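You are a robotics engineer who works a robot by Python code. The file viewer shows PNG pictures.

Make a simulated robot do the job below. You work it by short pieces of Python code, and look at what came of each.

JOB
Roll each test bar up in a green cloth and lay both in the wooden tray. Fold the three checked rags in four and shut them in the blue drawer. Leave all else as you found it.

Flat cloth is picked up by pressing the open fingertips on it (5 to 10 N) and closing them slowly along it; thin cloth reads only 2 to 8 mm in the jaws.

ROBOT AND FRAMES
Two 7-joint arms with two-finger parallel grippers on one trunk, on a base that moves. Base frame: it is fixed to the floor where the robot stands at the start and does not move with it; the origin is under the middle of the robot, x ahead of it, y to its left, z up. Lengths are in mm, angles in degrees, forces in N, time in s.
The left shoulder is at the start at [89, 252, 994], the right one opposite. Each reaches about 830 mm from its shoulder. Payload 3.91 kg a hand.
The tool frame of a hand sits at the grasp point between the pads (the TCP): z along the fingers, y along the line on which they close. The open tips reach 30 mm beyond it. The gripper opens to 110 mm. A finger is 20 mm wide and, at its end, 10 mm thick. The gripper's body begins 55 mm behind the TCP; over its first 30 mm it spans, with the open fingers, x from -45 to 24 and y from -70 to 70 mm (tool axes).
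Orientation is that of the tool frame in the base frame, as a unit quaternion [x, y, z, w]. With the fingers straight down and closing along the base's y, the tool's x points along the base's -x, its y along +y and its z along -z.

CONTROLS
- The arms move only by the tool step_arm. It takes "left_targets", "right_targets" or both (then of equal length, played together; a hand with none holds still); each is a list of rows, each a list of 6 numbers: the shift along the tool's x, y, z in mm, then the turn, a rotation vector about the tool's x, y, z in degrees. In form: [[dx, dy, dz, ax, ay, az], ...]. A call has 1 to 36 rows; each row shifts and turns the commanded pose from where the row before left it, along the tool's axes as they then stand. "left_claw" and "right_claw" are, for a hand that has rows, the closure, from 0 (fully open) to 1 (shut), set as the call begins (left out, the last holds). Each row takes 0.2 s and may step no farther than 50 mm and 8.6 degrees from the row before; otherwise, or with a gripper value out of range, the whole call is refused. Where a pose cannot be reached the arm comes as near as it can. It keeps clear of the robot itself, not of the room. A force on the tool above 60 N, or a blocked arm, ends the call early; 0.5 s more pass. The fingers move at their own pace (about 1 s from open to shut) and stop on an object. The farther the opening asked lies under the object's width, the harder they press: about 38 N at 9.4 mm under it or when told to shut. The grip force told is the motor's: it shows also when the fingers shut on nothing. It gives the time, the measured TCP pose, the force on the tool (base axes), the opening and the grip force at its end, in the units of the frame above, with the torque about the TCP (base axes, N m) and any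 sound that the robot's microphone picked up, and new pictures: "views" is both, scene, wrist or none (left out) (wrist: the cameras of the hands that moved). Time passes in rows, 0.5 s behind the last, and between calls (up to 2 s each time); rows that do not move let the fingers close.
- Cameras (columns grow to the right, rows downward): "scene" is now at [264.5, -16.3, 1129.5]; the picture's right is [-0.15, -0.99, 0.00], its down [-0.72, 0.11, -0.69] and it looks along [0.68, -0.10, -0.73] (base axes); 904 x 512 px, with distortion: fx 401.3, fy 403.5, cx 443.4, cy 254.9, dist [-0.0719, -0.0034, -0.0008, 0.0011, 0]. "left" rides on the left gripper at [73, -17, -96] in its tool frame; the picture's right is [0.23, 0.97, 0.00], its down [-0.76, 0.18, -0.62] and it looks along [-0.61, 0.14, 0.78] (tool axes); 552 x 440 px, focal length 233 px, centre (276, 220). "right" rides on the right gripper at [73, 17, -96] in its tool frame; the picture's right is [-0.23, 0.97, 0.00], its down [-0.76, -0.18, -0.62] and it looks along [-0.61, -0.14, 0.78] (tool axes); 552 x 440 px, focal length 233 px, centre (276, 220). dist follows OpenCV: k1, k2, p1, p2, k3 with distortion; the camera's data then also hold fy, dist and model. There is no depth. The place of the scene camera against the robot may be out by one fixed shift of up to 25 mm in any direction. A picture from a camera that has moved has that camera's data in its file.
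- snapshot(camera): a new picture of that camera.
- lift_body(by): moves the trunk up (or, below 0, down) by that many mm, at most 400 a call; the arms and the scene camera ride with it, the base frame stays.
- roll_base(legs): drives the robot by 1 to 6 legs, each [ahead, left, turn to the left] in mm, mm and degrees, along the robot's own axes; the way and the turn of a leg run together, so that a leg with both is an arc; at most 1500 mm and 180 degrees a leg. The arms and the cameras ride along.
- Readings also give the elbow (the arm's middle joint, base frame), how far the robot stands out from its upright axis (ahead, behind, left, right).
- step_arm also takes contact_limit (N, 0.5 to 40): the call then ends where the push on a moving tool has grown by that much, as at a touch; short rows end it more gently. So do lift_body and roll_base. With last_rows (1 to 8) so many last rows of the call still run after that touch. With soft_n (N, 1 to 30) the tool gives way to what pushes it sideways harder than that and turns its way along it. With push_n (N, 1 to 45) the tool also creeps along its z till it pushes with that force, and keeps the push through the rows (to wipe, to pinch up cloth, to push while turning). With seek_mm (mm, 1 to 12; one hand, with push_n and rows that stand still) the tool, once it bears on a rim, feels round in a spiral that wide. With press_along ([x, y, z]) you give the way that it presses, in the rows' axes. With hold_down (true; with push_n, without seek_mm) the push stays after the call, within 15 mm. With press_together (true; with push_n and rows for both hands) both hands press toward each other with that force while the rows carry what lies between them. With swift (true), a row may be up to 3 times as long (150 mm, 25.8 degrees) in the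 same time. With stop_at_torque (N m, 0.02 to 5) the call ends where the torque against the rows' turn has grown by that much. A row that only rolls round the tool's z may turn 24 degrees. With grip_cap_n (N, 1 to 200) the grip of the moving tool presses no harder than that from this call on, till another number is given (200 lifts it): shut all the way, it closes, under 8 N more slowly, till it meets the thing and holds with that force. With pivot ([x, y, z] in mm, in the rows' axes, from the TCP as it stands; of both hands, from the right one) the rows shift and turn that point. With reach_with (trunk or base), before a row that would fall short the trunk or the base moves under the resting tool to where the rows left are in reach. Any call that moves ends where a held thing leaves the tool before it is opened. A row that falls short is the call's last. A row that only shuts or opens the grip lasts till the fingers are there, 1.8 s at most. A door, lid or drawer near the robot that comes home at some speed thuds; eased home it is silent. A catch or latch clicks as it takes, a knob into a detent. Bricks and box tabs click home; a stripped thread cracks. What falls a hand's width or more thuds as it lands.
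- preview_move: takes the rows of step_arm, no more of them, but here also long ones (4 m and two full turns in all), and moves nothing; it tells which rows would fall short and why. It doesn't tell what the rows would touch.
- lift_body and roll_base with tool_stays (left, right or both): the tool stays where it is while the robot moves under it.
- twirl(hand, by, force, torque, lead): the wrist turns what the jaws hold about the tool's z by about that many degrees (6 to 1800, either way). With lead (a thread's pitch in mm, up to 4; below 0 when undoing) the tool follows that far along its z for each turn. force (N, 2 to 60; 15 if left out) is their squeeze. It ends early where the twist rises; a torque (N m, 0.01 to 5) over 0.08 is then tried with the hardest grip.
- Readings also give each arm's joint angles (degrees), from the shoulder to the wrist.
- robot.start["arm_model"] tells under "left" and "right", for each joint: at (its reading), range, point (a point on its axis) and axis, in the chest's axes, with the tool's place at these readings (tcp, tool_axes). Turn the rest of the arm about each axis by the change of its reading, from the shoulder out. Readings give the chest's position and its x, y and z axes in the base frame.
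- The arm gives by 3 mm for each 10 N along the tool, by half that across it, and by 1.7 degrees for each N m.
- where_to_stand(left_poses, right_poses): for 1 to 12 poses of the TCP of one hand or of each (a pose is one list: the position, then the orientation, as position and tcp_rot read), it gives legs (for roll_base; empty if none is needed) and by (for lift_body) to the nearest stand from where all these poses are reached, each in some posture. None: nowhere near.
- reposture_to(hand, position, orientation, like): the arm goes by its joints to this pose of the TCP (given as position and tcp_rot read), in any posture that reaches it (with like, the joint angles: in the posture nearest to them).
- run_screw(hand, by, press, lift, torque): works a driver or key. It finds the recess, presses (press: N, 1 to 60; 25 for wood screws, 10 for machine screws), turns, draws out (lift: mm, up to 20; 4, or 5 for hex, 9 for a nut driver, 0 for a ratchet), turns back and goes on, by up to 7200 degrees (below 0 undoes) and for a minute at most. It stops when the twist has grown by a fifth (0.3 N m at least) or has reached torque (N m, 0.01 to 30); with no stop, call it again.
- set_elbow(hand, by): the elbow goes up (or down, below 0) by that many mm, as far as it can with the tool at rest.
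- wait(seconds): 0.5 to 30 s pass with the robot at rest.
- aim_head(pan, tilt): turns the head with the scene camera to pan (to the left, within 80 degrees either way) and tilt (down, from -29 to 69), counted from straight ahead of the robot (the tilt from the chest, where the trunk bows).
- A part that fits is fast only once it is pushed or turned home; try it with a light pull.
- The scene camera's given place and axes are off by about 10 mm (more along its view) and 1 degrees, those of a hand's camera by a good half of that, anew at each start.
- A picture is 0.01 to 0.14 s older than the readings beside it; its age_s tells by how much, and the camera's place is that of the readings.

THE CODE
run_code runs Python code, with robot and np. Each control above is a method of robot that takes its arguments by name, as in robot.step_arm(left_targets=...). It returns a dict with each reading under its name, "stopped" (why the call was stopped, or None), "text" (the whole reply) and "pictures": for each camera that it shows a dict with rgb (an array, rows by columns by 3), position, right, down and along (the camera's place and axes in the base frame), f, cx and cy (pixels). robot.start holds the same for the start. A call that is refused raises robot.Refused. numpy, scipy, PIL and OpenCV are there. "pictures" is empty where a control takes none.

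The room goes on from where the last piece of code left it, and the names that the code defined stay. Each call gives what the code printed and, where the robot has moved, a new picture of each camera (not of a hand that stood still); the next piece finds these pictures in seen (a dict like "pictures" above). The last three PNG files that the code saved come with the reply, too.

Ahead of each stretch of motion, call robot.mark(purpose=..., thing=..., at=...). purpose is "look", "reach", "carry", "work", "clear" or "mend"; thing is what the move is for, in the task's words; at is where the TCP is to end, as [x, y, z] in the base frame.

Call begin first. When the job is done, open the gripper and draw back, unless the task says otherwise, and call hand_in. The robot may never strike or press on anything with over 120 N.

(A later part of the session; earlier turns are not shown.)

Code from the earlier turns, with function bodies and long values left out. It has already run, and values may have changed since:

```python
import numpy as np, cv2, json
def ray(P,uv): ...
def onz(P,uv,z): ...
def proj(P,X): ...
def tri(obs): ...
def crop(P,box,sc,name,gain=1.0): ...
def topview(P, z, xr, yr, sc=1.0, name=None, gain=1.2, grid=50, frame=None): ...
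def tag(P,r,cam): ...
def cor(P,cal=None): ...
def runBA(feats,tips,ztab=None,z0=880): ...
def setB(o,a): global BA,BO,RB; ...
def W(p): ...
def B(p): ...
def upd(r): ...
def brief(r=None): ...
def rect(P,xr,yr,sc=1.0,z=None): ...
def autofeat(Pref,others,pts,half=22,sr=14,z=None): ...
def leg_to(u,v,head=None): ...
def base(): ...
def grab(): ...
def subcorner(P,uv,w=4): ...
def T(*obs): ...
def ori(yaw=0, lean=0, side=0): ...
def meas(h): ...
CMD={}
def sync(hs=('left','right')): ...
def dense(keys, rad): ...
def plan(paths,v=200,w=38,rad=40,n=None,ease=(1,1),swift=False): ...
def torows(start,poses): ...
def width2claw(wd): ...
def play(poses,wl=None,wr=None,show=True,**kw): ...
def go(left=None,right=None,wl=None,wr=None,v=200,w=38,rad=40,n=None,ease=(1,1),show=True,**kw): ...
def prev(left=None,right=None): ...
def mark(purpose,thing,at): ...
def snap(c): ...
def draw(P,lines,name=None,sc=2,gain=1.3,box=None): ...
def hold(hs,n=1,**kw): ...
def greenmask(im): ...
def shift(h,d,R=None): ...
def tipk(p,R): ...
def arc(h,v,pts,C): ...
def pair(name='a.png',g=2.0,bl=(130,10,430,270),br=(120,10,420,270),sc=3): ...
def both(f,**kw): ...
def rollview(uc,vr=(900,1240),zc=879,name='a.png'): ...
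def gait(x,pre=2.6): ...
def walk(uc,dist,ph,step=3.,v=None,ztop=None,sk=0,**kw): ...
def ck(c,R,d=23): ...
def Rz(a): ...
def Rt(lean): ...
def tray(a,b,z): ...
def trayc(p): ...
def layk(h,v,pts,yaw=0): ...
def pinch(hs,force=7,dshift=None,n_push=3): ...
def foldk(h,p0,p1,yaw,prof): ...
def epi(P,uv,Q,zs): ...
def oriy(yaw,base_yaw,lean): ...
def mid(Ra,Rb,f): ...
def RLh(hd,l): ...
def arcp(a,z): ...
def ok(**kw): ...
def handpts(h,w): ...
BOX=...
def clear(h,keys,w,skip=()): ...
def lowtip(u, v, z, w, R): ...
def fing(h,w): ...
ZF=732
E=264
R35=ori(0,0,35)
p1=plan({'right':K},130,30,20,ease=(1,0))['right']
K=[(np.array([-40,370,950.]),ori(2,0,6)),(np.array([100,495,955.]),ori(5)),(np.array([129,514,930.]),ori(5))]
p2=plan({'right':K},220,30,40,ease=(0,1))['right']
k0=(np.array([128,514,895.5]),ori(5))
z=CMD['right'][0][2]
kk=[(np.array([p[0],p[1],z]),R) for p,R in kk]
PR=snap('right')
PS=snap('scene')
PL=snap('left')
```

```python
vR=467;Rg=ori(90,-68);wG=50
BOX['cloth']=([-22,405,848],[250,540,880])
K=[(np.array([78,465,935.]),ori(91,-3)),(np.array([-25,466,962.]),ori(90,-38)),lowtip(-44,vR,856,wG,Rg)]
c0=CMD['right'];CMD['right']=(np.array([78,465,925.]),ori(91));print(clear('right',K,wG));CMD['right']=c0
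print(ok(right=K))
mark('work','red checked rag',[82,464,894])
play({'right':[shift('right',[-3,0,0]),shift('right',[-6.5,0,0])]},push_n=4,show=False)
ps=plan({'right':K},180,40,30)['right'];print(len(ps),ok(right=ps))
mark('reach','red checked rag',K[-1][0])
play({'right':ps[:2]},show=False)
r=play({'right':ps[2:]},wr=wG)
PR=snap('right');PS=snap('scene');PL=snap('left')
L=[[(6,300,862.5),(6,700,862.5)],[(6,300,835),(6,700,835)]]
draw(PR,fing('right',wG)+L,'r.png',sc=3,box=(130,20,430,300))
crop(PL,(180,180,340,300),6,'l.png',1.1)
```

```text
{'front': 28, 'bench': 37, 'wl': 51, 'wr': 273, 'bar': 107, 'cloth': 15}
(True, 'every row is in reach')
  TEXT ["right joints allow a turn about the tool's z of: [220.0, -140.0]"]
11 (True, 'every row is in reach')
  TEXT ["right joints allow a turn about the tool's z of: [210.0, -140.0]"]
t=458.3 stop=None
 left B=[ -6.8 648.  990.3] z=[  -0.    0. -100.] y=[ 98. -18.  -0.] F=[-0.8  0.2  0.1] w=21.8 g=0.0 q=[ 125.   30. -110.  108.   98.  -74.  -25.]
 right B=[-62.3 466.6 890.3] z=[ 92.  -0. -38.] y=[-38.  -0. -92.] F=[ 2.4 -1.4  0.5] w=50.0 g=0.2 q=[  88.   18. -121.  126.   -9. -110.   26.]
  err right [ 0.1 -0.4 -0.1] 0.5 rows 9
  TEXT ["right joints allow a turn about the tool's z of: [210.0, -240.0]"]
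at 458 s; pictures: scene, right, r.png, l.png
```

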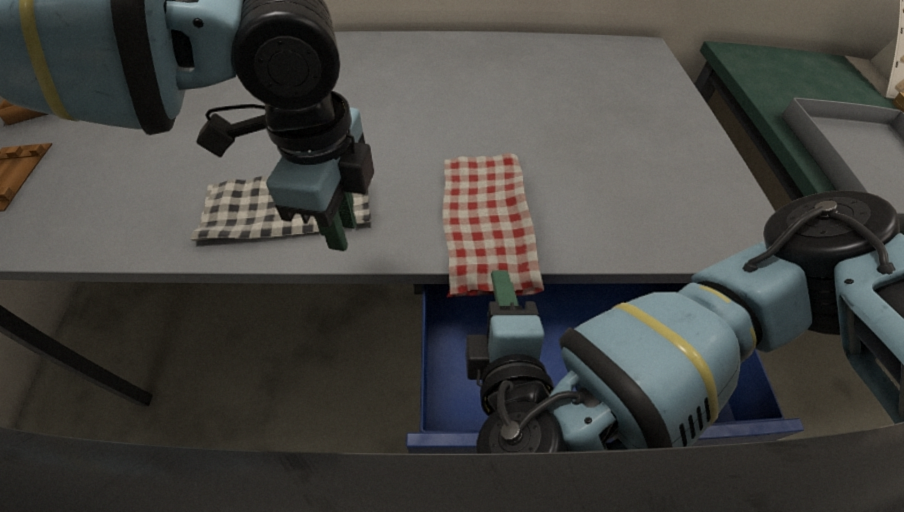

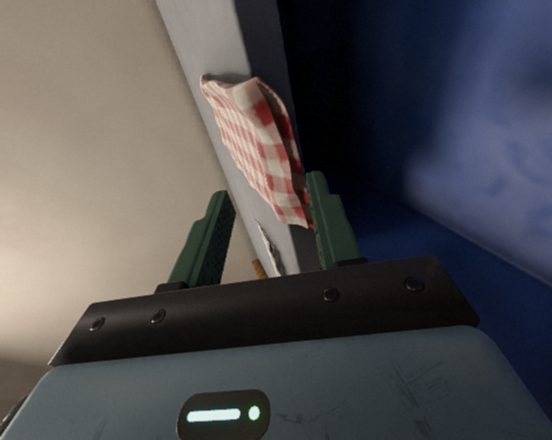

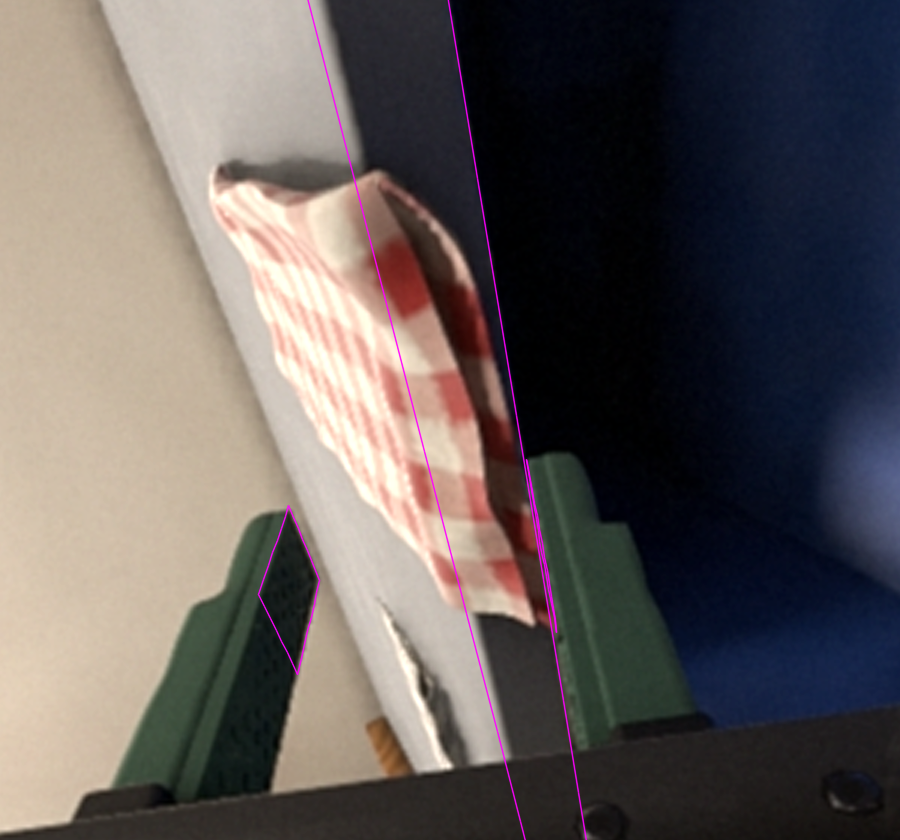

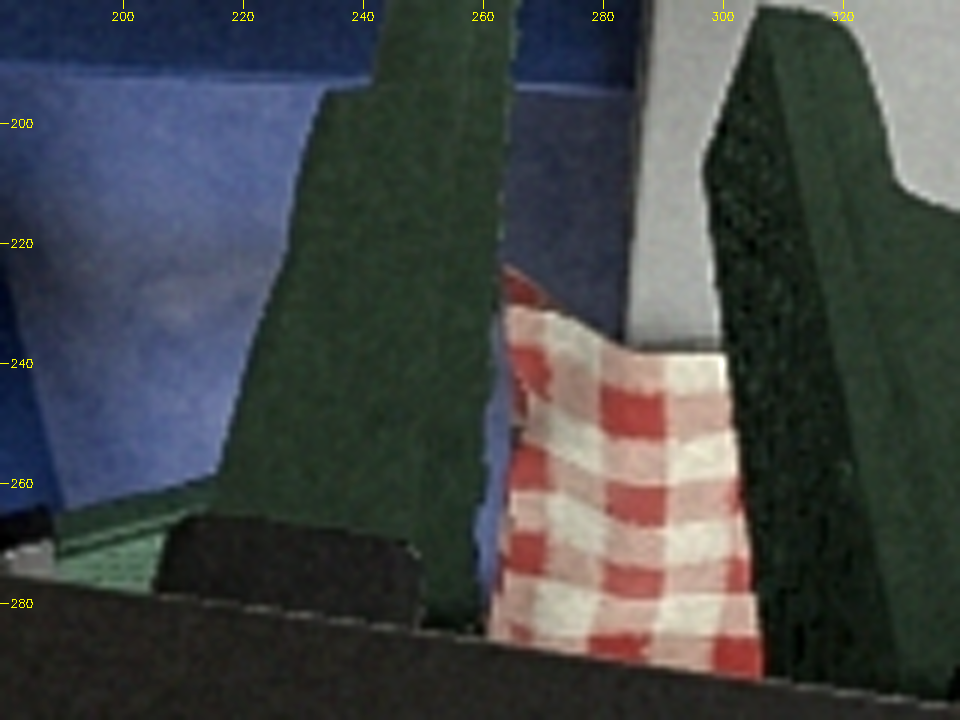

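```python
C=cor(PR);o=B(C['position']);print(o)
def onu(P,uv,u):
    C=cor(P);o=B(C['position']);d=B(np.array(C['position'])+ray(C,uv)[0])-o
    return o+d*(u-o[0])/d[0]
for n,uv in [('low',(291,130)),('low',(297,155)),('low',(301,178)),('low',(306,190)),('top',(284,140)),('top',(290,165)),('top',(294,190)),('edge',(247,50)),('edge',(297,260)),('edgeB',(283,45))]:
    print(n,uv,[np.round(onu(PR,uv,u)) for u in (-20,-15,-10,6,9)])
for z in(845,855,862):
    print(z,[np.round(B(onz(cor(PL),uv,z))) for uv in((263,224),(263,232),(263,265),(261,285),(284,230))])
print(T((PL,(263,224)),(PR,(314,229))),T((PL,(263,232)),(PR,(308,228))))
crop(PS,(435,250,555,305),9,'s.png',1.4)
```

```text
[-160.2  390.4  905.6]
low (291, 130) [array([-20., 438., 850.]), array([-15., 440., 848.]), array([-10., 441., 846.]), array([  6., 447., 840.]), array([  9., 448., 839.])]
low (297, 155) [array([-20., 455., 849.]), array([-15., 458., 847.]), array([-10., 460., 845.]), array([  6., 467., 839.]), array([  9., 469., 837.])]
low (301, 178) [array([-20., 473., 849.]), array([-15., 476., 847.]), array([-10., 479., 845.]), array([  6., 488., 839.]), array([  9., 490., 838.])]
low (306, 190) [array([-20., 484., 847.]), array([-15., 488., 845.]), array([-10., 491., 843.]), array([  6., 502., 836.]), array([  9., 504., 835.])]
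top (284, 140) [array([-20., 442., 856.]), array([-15., 444., 854.]), array([-10., 446., 853.]), array([  6., 452., 847.]), array([  9., 453., 846.])]
top (290, 165) [array([-20., 460., 855.]), array([-15., 463., 854.]), array([-10., 465., 852.]), array([  6., 473., 846.]), array([  9., 475., 845.])]
top (294, 190) [array([-20., 480., 856.]), array([-15., 484., 855.]), array([-10., 487., 853.]), array([  6., 497., 847.]), array([  9., 499., 846.])]
edge (247, 50) [array([-20., 393., 866.]), array([-15., 393., 864.]), array([-10., 393., 863.]), array([  6., 393., 858.]), array([  9., 393., 858.])]
edge (297, 260) [array([-20., 552., 867.]), array([-15., 557., 866.]), array([-10., 563., 864.]), array([  6., 582., 860.]), array([  9., 585., 859.])]
edgeB (283, 45) [array([-20., 395., 846.]), array([-15., 395., 844.]), array([-10., 395., 842.]), array([  6., 396., 835.]), array([  9., 396., 834.])]
845 [array([-21., 528., 845.]), array([-21., 514., 845.]), array([-20., 448., 845.]), array([-23., 399., 845.]), array([  6., 519., 845.])]
855 [array([-21., 536., 855.]), array([-21., 523., 855.]), array([-20., 460., 855.]), array([-22., 413., 855.]), array([  5., 527., 855.])]
862 [array([-21., 541., 862.]), array([-21., 529., 862.]), array([-20., 468., 862.]), array([-22., 422., 862.]), array([  5., 533., 862.])]
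(array([-20.5, 526.1, 844.8]), [array([0.7, 0.8]), array([1.3, 1. ])]) (array([-21.2, 519.6, 851.4]), [array([-0.1, -0.1]), array([-0.2, -0.1])])
at 458 s; pictures: s.png
```

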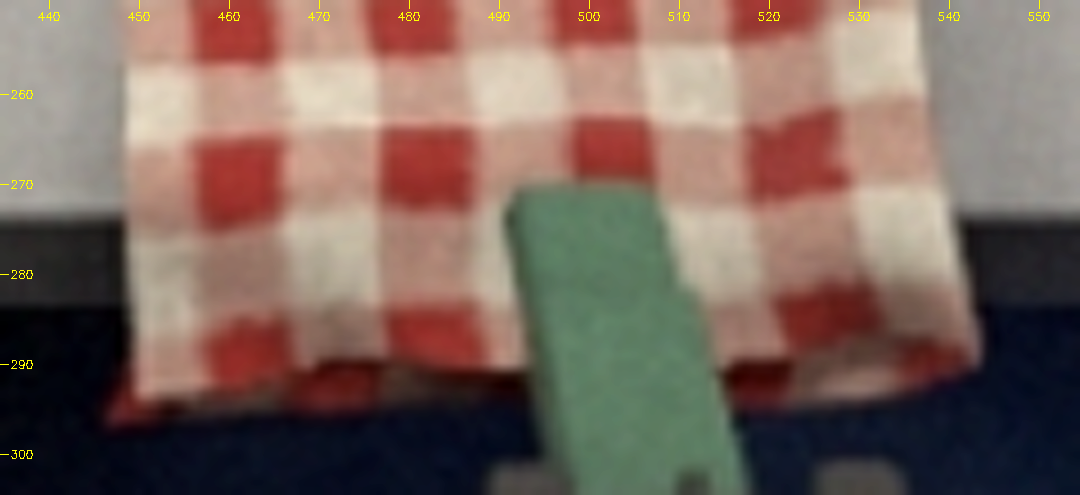

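```python
K=[lowtip(-32,vR,844,wG,Rg),lowtip(2,vR,831.5,wG,Rg)]
K2=[lowtip(1.5,vR,838,wG,Rg),lowtip(-0.5,vR,849,wG,Rg)]
p1=plan({'right':K},60,30,10)['right'];c0=CMD['right'];CMD['right']=K[-1]
p2=plan({'right':K2},40,30,3)['right'];CMD['right']=c0
print(ok(right=p1+p2),clear('right',K+K2,wG))
mark('reach','red checked rag',K2[-1][0])
r=play({'right':p1+p2})
PR=snap('right');PS=snap('scene');PL=snap('left')
draw(PR,fing('right',wG),'r.png',sc=4,box=(190,40,430,280))
crop(PL,(220,200,340,300),7,'l.png',1.1)
```

```text
(True, 'every row is in reach') {'front': 23, 'bench': 4, 'wl': 46, 'wr': 269, 'bar': 101, 'cloth': 0}
t=461.0 stop=None
 left B=[ -6.8 648.  990.1] z=[  -0.    0. -100.] y=[ 98. -18.  -0.] F=[-0.7  0.4  0. ] w=21.8 g=0.1 q=[ 125.   30. -110.  108.   98.  -74.  -25.]
 right B=[-19.4 466.9 882.8] z=[ 92.  -0. -39.] y=[-39.  -0. -92.] F=[ 2.5 -1.3  0.2] w=50.0 g=0.1 q=[  90.   19. -119.  120.   -7. -102.   26.]
  err right [-0.4 -0.1 -0.6] 0.7 rows 11
  TEXT ["right joints allow a turn about the tool's z of: [220.0, -230.0]"]
at 461 s; pictures: scene, right, r.png, l.png
```

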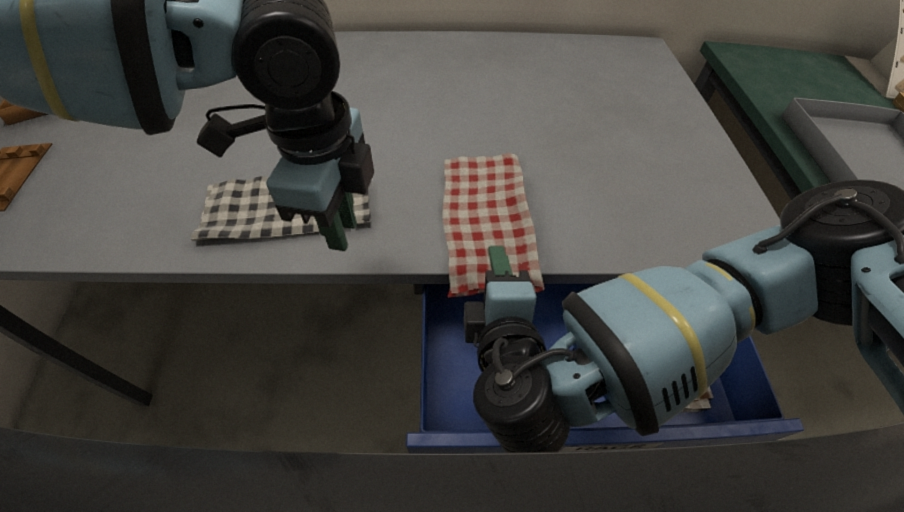

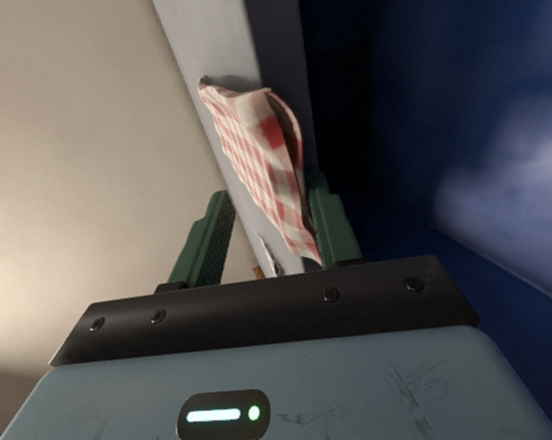

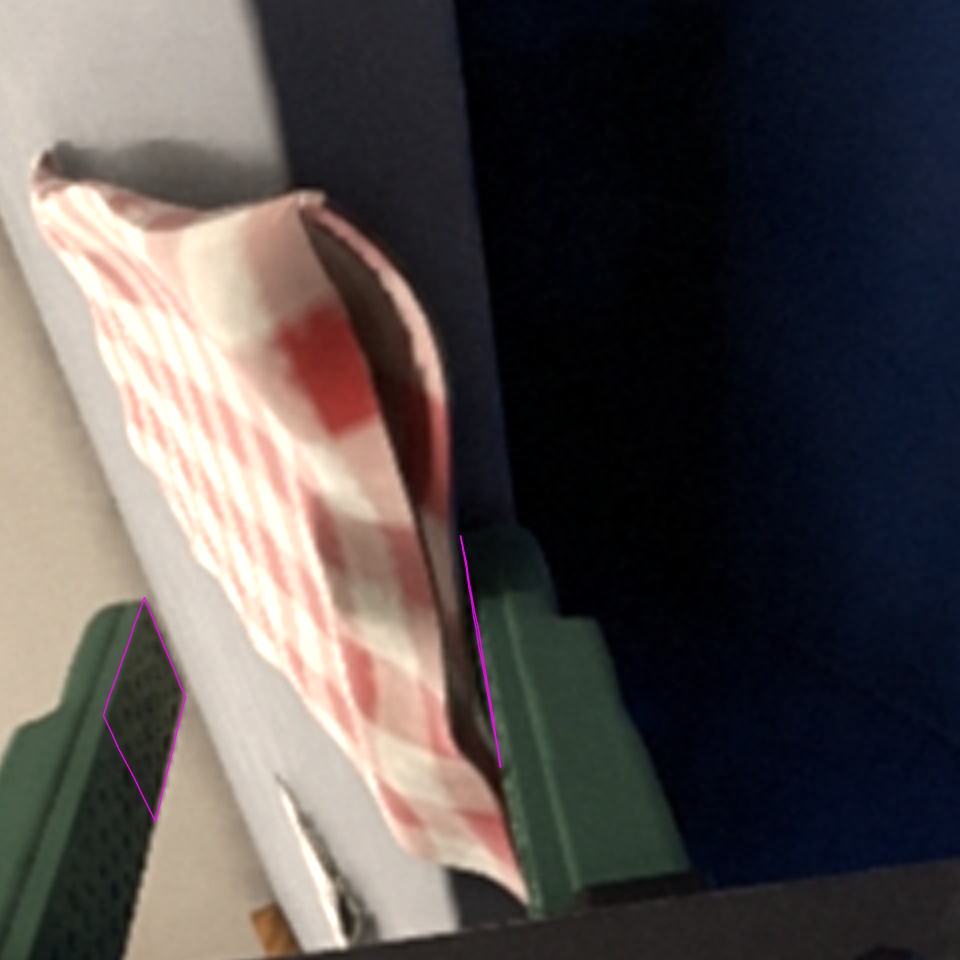

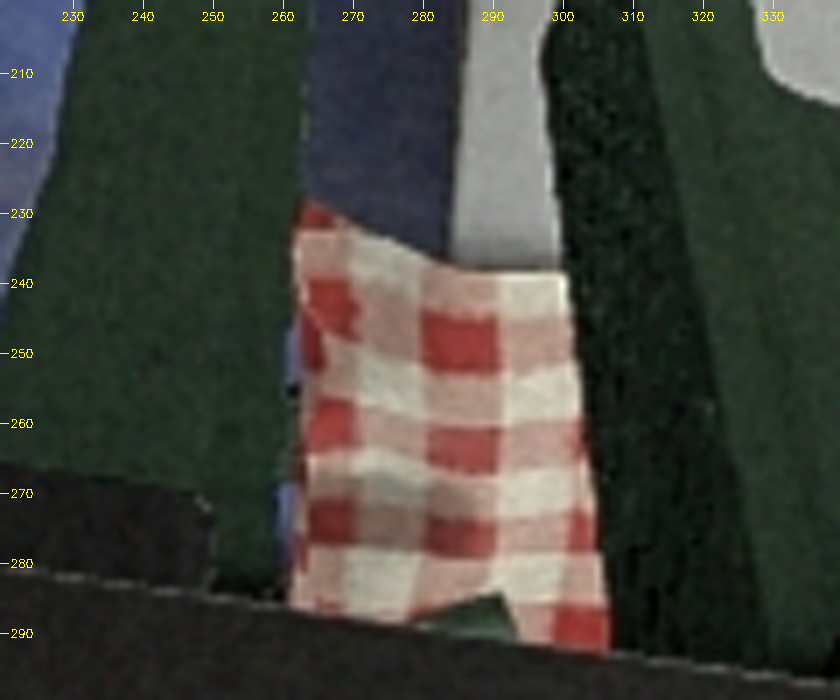

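```python
k=lowtip(0,vR,860,3,Rg);print(k[0])
mark('reach','red checked rag',k[0])
ps=plan({'right':[k]},n=2,ease=(0,0))['right']+[k]*3
r=play({'right':ps},wr=0)
PR=snap('right');PS=snap('scene')
draw(PR,fing('right',3),'r.png',sc=4,box=(170,40,410,280))
del BOX['cloth']
uD=-85
K=[tipk((3,vR,895),ori(90,-58)),tipk((25,vR,985),ori(90,-32)),tipk((42,vR-4,1065),ori(90,-18)),tipk((25,455,1122),ori(80,-12)),tipk((-68,440,1122),ori(30,-5)),tipk((uD,430,1075),ori(0,0)),tipk((uD,425,1015),ori(0,0))]
ps=plan({'right':K},140,35,30)['right'];print(len(ps),ok(right=ps))
```

```text
[-27.3 467.  872.6]
t=462.1 stop=None
 left B=[ -7.3 648.  990.5] z=[   0.    0. -100.] y=[ 98. -18.   0.] F=[-0.9  0.4 -0.1] w=21.8 g=0.0 q=[ 125.   30. -110.  108.   98.  -74.  -25.]
 right B=[-28.2 467.1 873.8] z=[ 93.  -0. -38.] y=[-38.   0. -93.] F=[ 1.7 -1.8  3.7] w=2.6 g=38.4 q=[  89.   19. -120.  120.   -9. -103.   27.]
  err right [-1.   0.1  1.2] 0.3 rows 5
  TEXT ["right joints allow a turn about the tool's z of: [220.0, -230.0]"]
26 (True, 'every row is in reach')
at 462 s; pictures: scene, right, r.png
```

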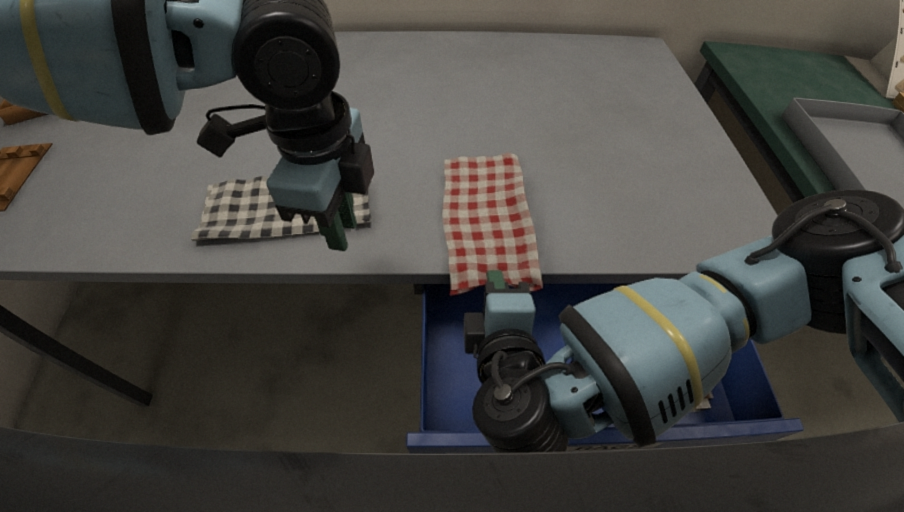

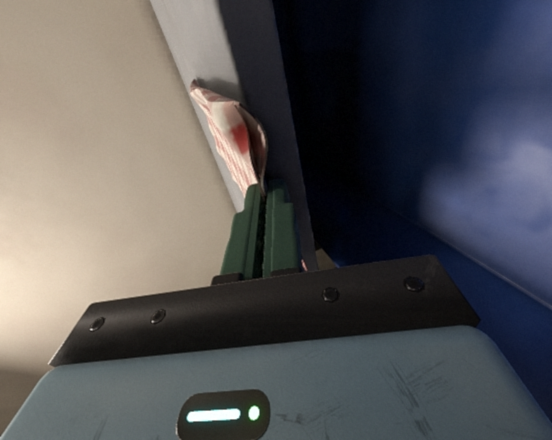

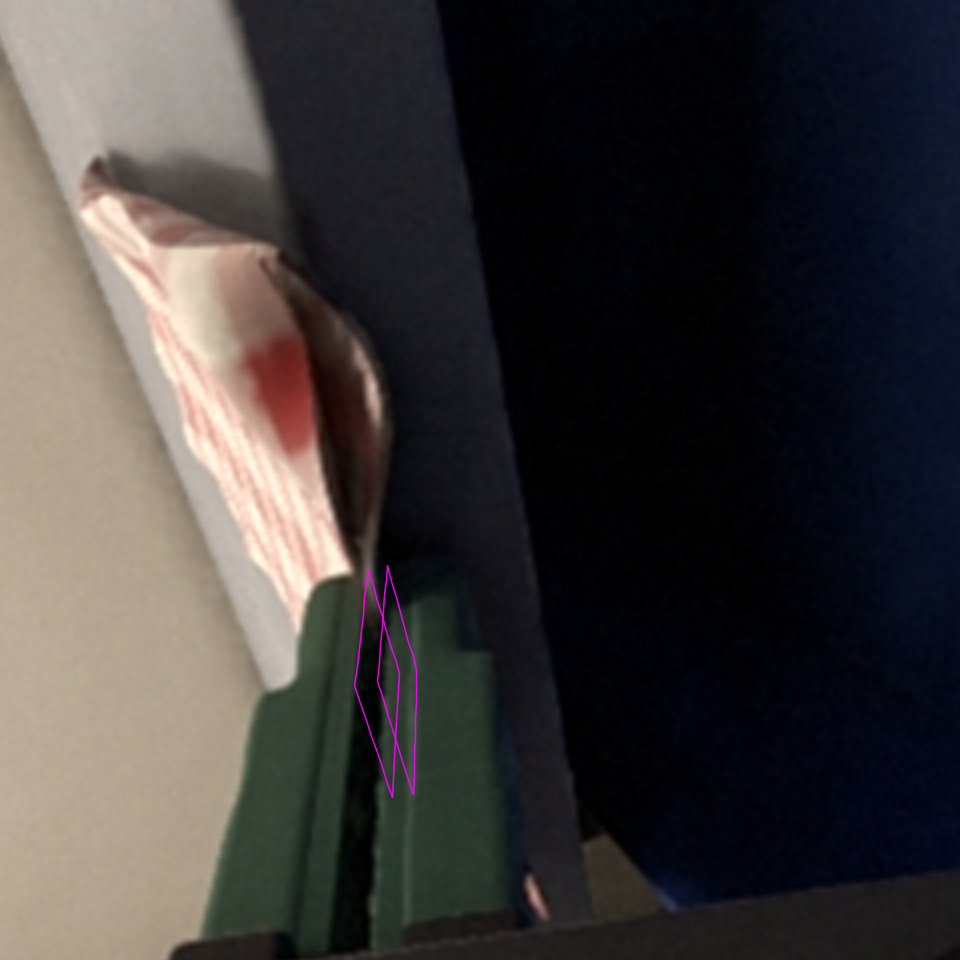

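```python
mark('carry','red checked rag',K[-1][0])
r=play({'right':ps})
PR=snap('right');PS=snap('scene')
crop(PS,(440,150,760,450),3.3,'s.png',1.4)
crop(PR,(100,0,450,300),3,'r.png',1.4)
```

```text
t=468.0 stop=None
 left B=[ -6.7 648.  990.6] z=[   0.    0. -100.] y=[ 98. -18.   0.] F=[-0.8  0.2 -0.1] w=21.8 g=0.2 q=[ 125.   30. -110.  108.   98.  -74.  -25.]
 right B=[ -83.9  425.1 1044.8] z=[  -1.   -0. -100.] y=[ -0. 100.  -0.] F=[-0.1 -0.   0.5] w=2.6 g=37.7 q=[118.  34. -90. 123.  98. -90.  89.]
  err right [ 1.1  0.1 -0.2] 0.5 rows 26
  TEXT ["right joints allow a turn about the tool's z of: [80.0, -260.0]"]
at 468 s; pictures: scene, right, s.png, r.png
```

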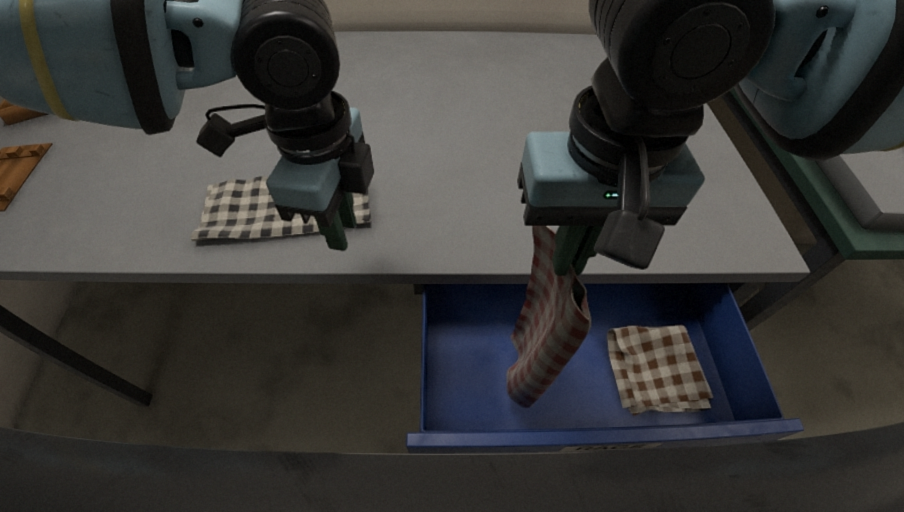

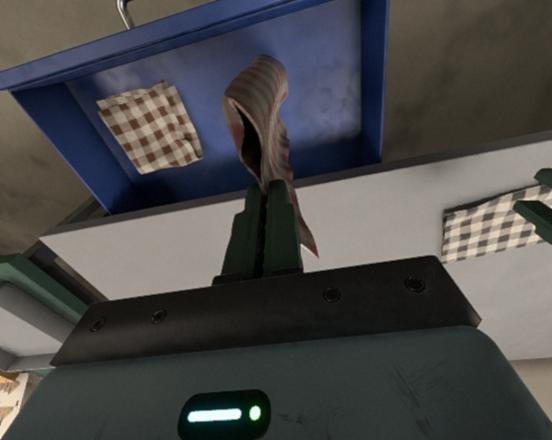

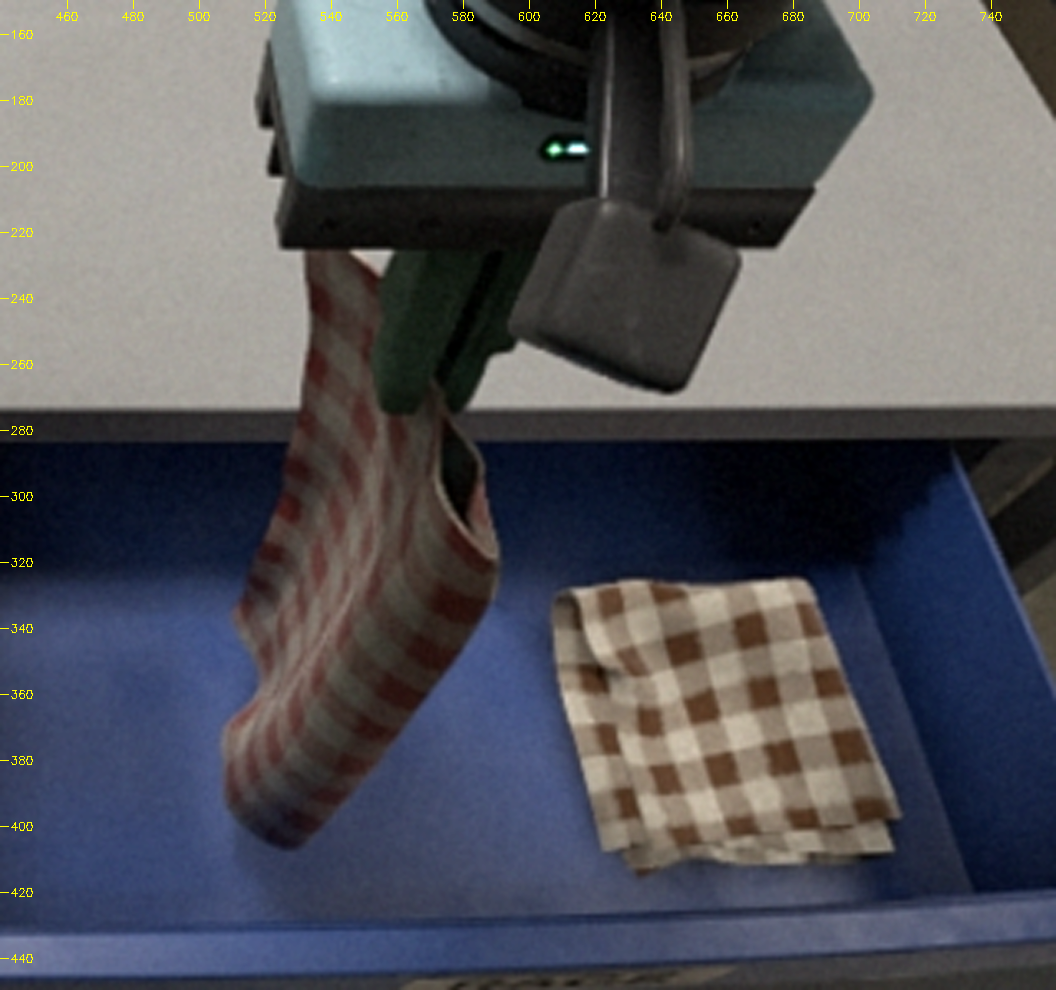

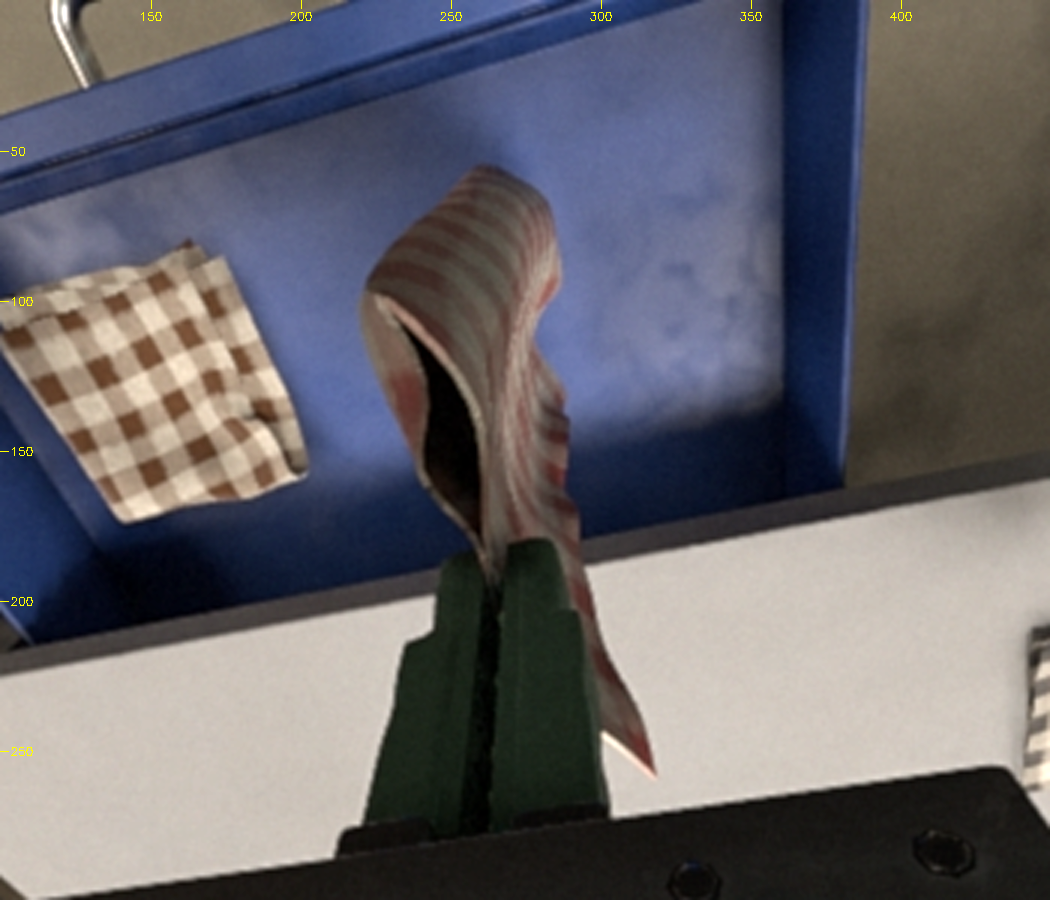

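```python
for n,a,b in [('near',(528,407),(261,55)),('far',(510,337),(289,135)),('bulge',(507,377),(287,88))]:
    print(n,T((PS,a),(PR,b)))
K=[tipk((uD,v,ZF+h),ori(0)) for v,h in((421,252),(397,219),(325,172),(250,124))]
ps=plan({'right':K},120,35,25)['right'];print(len(ps),ok(right=ps),clear('right',K,3))
mark('work','red checked rag',K[-1][0])
r=play({'right':ps})
PR=snap('right');PS=snap('scene')
crop(PS,(480,250,740,450),4,'s.png',1.6)
crop(PR,(180,0,520,300),3,'r.png',1.5)
```

```text
near (array([-146.6,  422.8,  772.8]), [array([1.8, 1. ]), array([1.9, 0.8])])
far (array([-32.4, 435.3, 747. ]), [array([-0.5, -0.8]), array([-0.6, -0.6])])
bulge (array([-101.4,  446.8,  762.1]), [array([0.5, 0.5]), array([0.6, 0.4])])
12 (True, 'every row is in reach') {'front': 90, 'bench': 80, 'wl': 197, 'wr': 132, 'bar': 141}
t=472.4 stop=None
 left B=[ -6.8 648.1 990.1] z=[  -0.    0. -100.] y=[ 98. -18.  -0.] F=[-0.8  0.2 -0.3] w=21.8 g=0.1 q=[ 125.   30. -110.  108.   98.  -74.  -25.]
 right B=[-85.3 249.6 886. ] z=[  -1.   -1. -100.] y=[  0. 100.  -1.] F=[-0.1 -0.1  0.4] w=2.6 g=38.4 q=[ 103.   63. -105.  126.   74.  -75.   65.]
  err right [-0.3 -0.4  0. ] 0.4 rows 12
  TEXT ["right joints allow a turn about the tool's z of: [110.0, -240.0]"]
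at 472 s; pictures: scene, right, s.png, r.png
```

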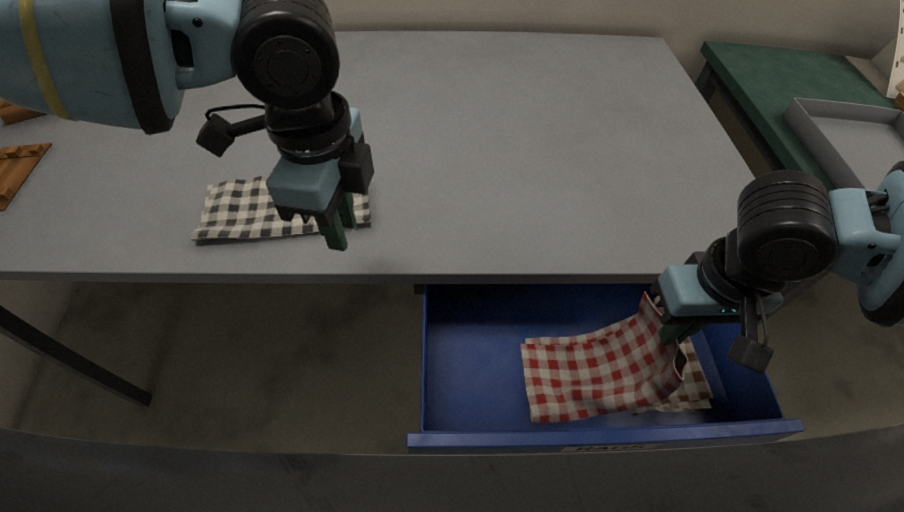

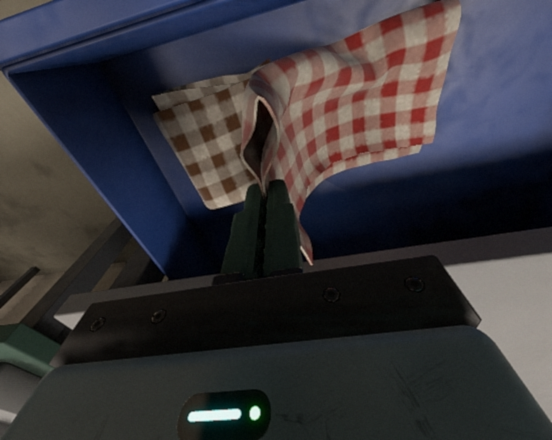

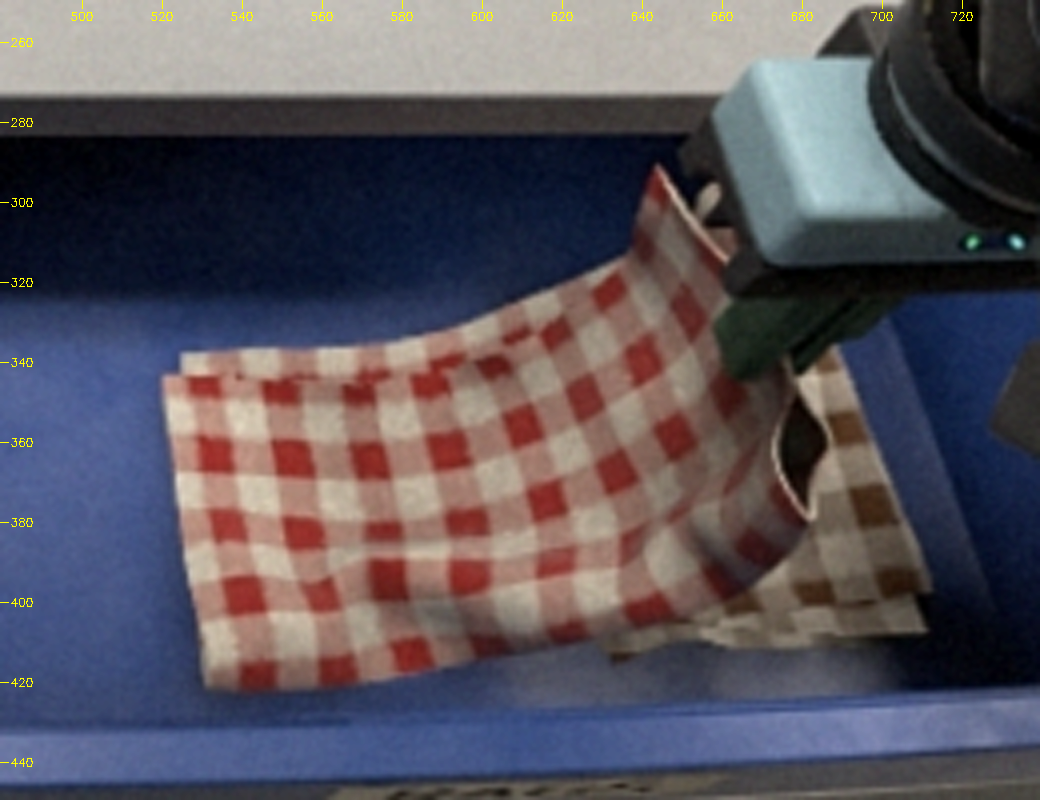

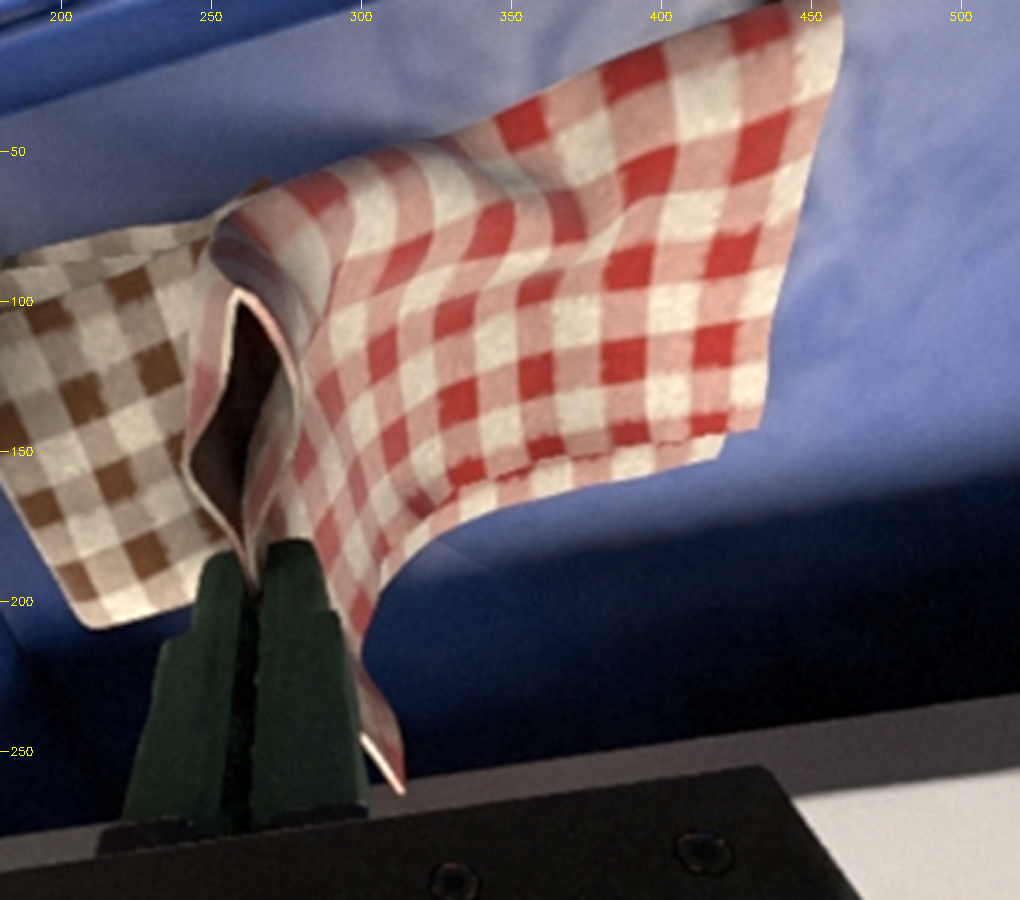

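```python
for n,a,b in [('near',(531,421),(460,3)),('far up',(520,343.5),(433,142)),('far low',(524.5,337.5),(419,151.5)),('held near',(682,379),(259,96)),('held far',(644,290.5),(313,264))]:
    print(n,T((PS,a),(PR,b)))
print([np.round(B(onz(cor(PR),uv,733))) for uv in((460,3),(443,80),(433,142),(419,151.5))],[np.round(B(onz(cor(PS),uv,733))) for uv in((531,421),(520,343.5),(524.5,337.5))])
```

```text
near (array([-152. ,  414.4,  731.4]), [array([-0.4, -1.3]), array([-0.2, -2.8])])
far up (array([-36.2, 416.4, 728.1]), [array([-0.,  0.]), array([-0. ,  0.1])])
far low (array([-24. , 406.7, 721.4]), [array([-0. ,  0.4]), array([-0. ,  0.6])])
held near (array([-142.4,  260.3,  868.1]), [array([0.3, 0.6]), array([0.8, 1.5])])
held far (array([-18.7, 268.9, 860.6]), [array([-0.2,  0.3]), array([-0.2,  0.5])])
[array([-150.,  414.,  733.]), array([-98., 412., 733.]), array([-39., 414., 733.]), array([-31., 401., 733.])] [array([-154.,  414.,  733.]), array([-38., 417., 733.]), array([-28., 409., 733.])]
at 472 s; pictures: none, as the robot has not moved
```

```python
E=412
K=[tipk((-87,E-108,ZF+114),ori(0,1,7)),tipk((-90,E-64,ZF+88),ori(0,3,15)),tipk((-92,E-36,ZF+54),ori(0,5,22)),tipk((-92,E-15,ZF+19),ori(0,6,28))]
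ps=plan({'right':K},85,25,25)['right'];o=ok(right=ps);print(len(ps),o,clear('right',K,14))
if o[0]:
    mark('work','red checked rag',K[-1][0])
    r=play({'right':ps})
    PR=snap('right');PS=snap('scene')
    crop(PS,(440,250,700,450),4,'s.png',1.6)
    crop(PR,(60,0,400,300),3,'r.png',1.5)
```

```text
14 (True, 'every row is in reach') {'front': 11, 'bench': 36, 'wl': 35, 'wr': 134, 'bar': 97}
t=475.8 stop=None
 left B=[ -6.8 648.1 990.1] z=[  -0.    0. -100.] y=[ 98. -18.  -0.] F=[-0.9  0.3 -0.4] w=21.8 g=0.1 q=[ 124.   30. -110.  108.   98.  -74.  -25.]
 right B=[-90.3 410.5 777.1] z=[ -9. -47. -88.] y=[ -5.  88. -47.] F=[-0.2 -0.6  1.1] w=2.6 g=38.1 q=[  92.   14. -113.   96.   73.  -94.   88.]
  err right [-1.  -0.5 -0.2] 0.2 rows 14
  TEXT ["right joints allow a turn about the tool's z of: [90.0, -260.0]"]
at 476 s; pictures: scene, right, s.png, r.png
```

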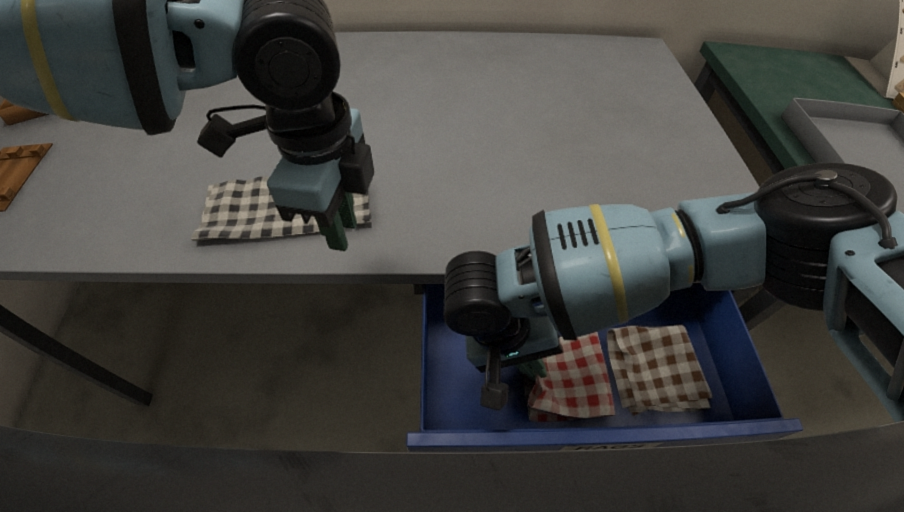

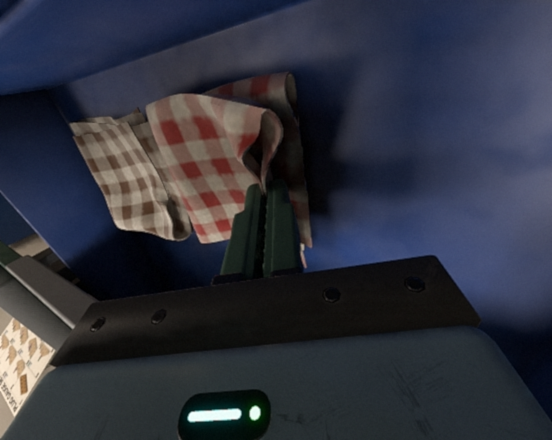

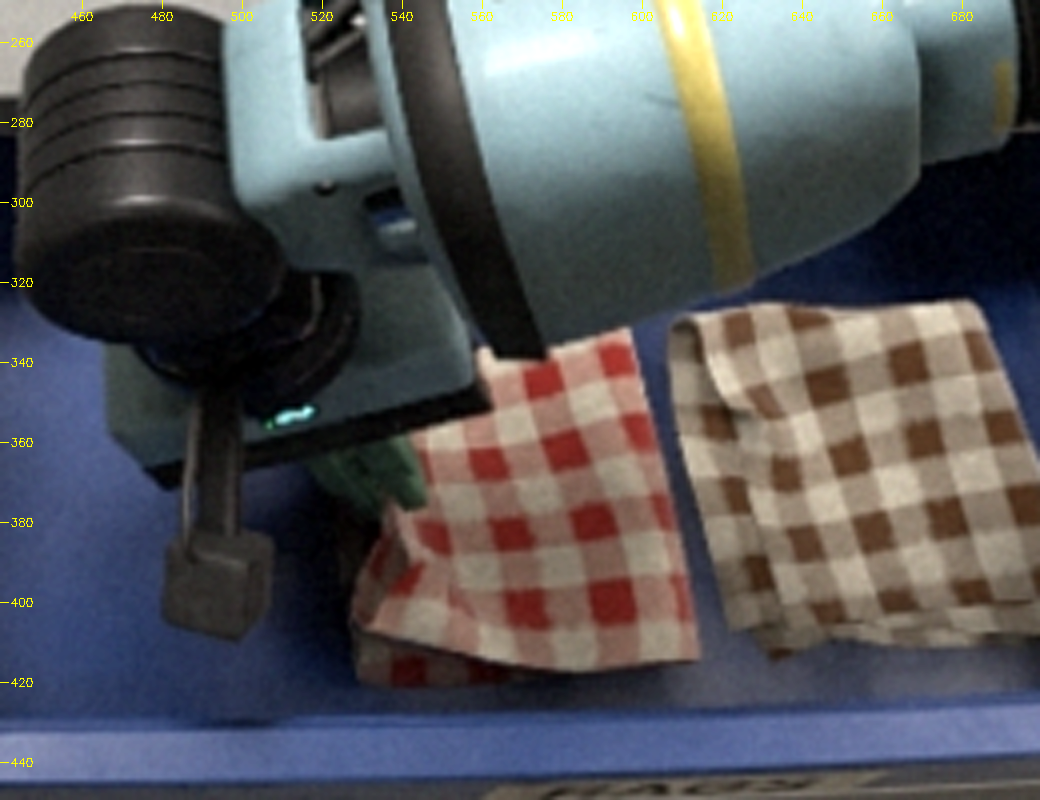

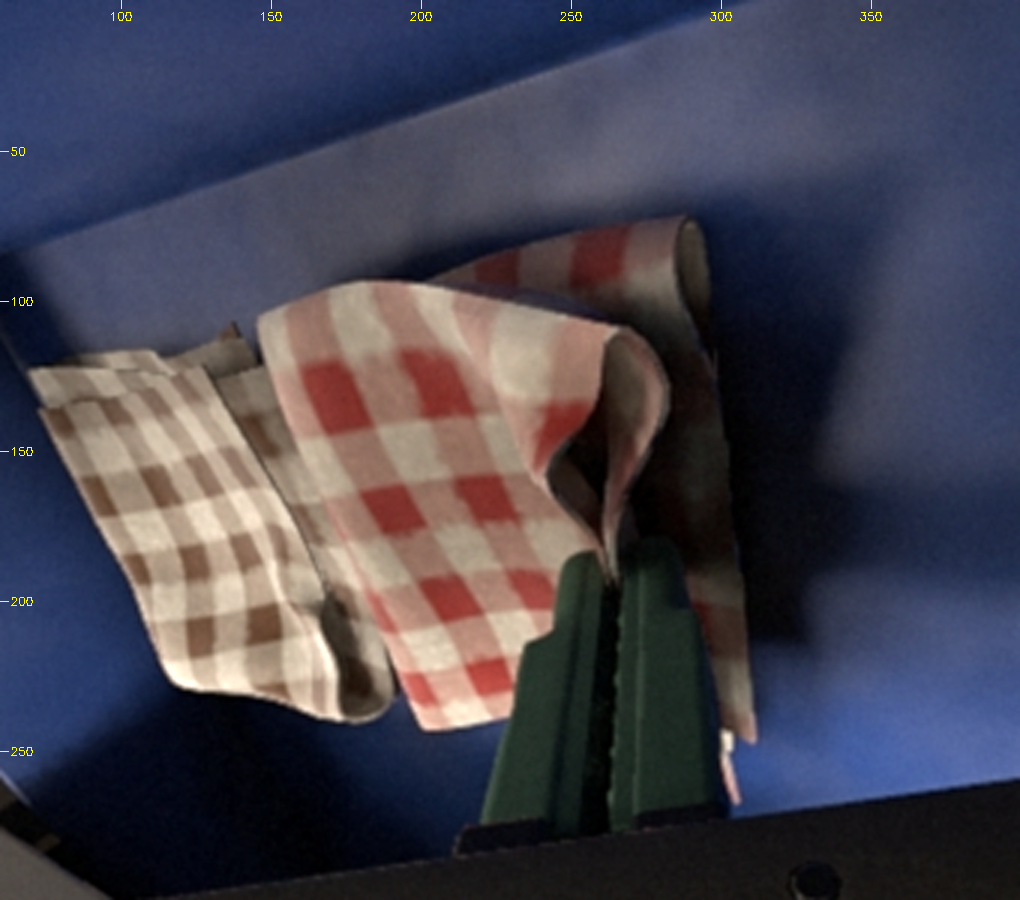

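```python
R28=ori(0,6,28)
Kout=[tipk((-92,E+4,ZF+24),R28),tipk((-91,E+22,ZF+40),ori(0,5,24)),tipk((-88,E+30,ZF+130),ori(0,2,8))]
park=(np.array([-130,170,960.]),ori(50,0,-20))
print(clear('right',Kout+[(np.array([-95,380,960.]),ori(10,0,-4)),park],14))
Kb=[(np.array([130,760,930.]),ori(5)),(np.array([130,760,895.]),ori(5)),(np.array([82,720,895.]),ori(-90)),(np.array([-25,720,962.]),ori(-90,-38)),lowtip(-44,720,856,50,ori(-90,-68)),lowtip(2,720,832,50,ori(-90,-68)),
    tipk((42,700,1065),ori(-90,-18)),tipk((10,620,1122),ori(-70,-10)),tipk((-68,480,1122),ori(-25,-4)),tipk((-85,425,1075),ori(0)),tipk((-85,425,1000),ori(0)),tipk((-85,510,900),ori(0)),tipk((-85,585,855),ori(0)),tipk((-85,490,815),ori(0,3,-15)),tipk((-85,440,751),ori(0,6,-28)),tipk((-85,400,775),ori(0,6,-24))]
prev(left=Kb,right=[Kout[-1],park]+[park]*(len(Kb)-2))
```

```text
{'front': 13, 'bench': 37, 'wl': 25, 'wr': 113, 'bar': 98}
left hand would fall short: row 15, 16 (row 15: the arm would meet the robot's body; short by 42.0 mm and 6.0 degrees; no clear posture reaches the last pose from here; it does with the base -71.0 mm ahead and -71.0 to the left and the trunk moved by -150.0; with reach_with the robot looks for a place from which the rows are in reach)
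at 476 s; pictures: scene
```

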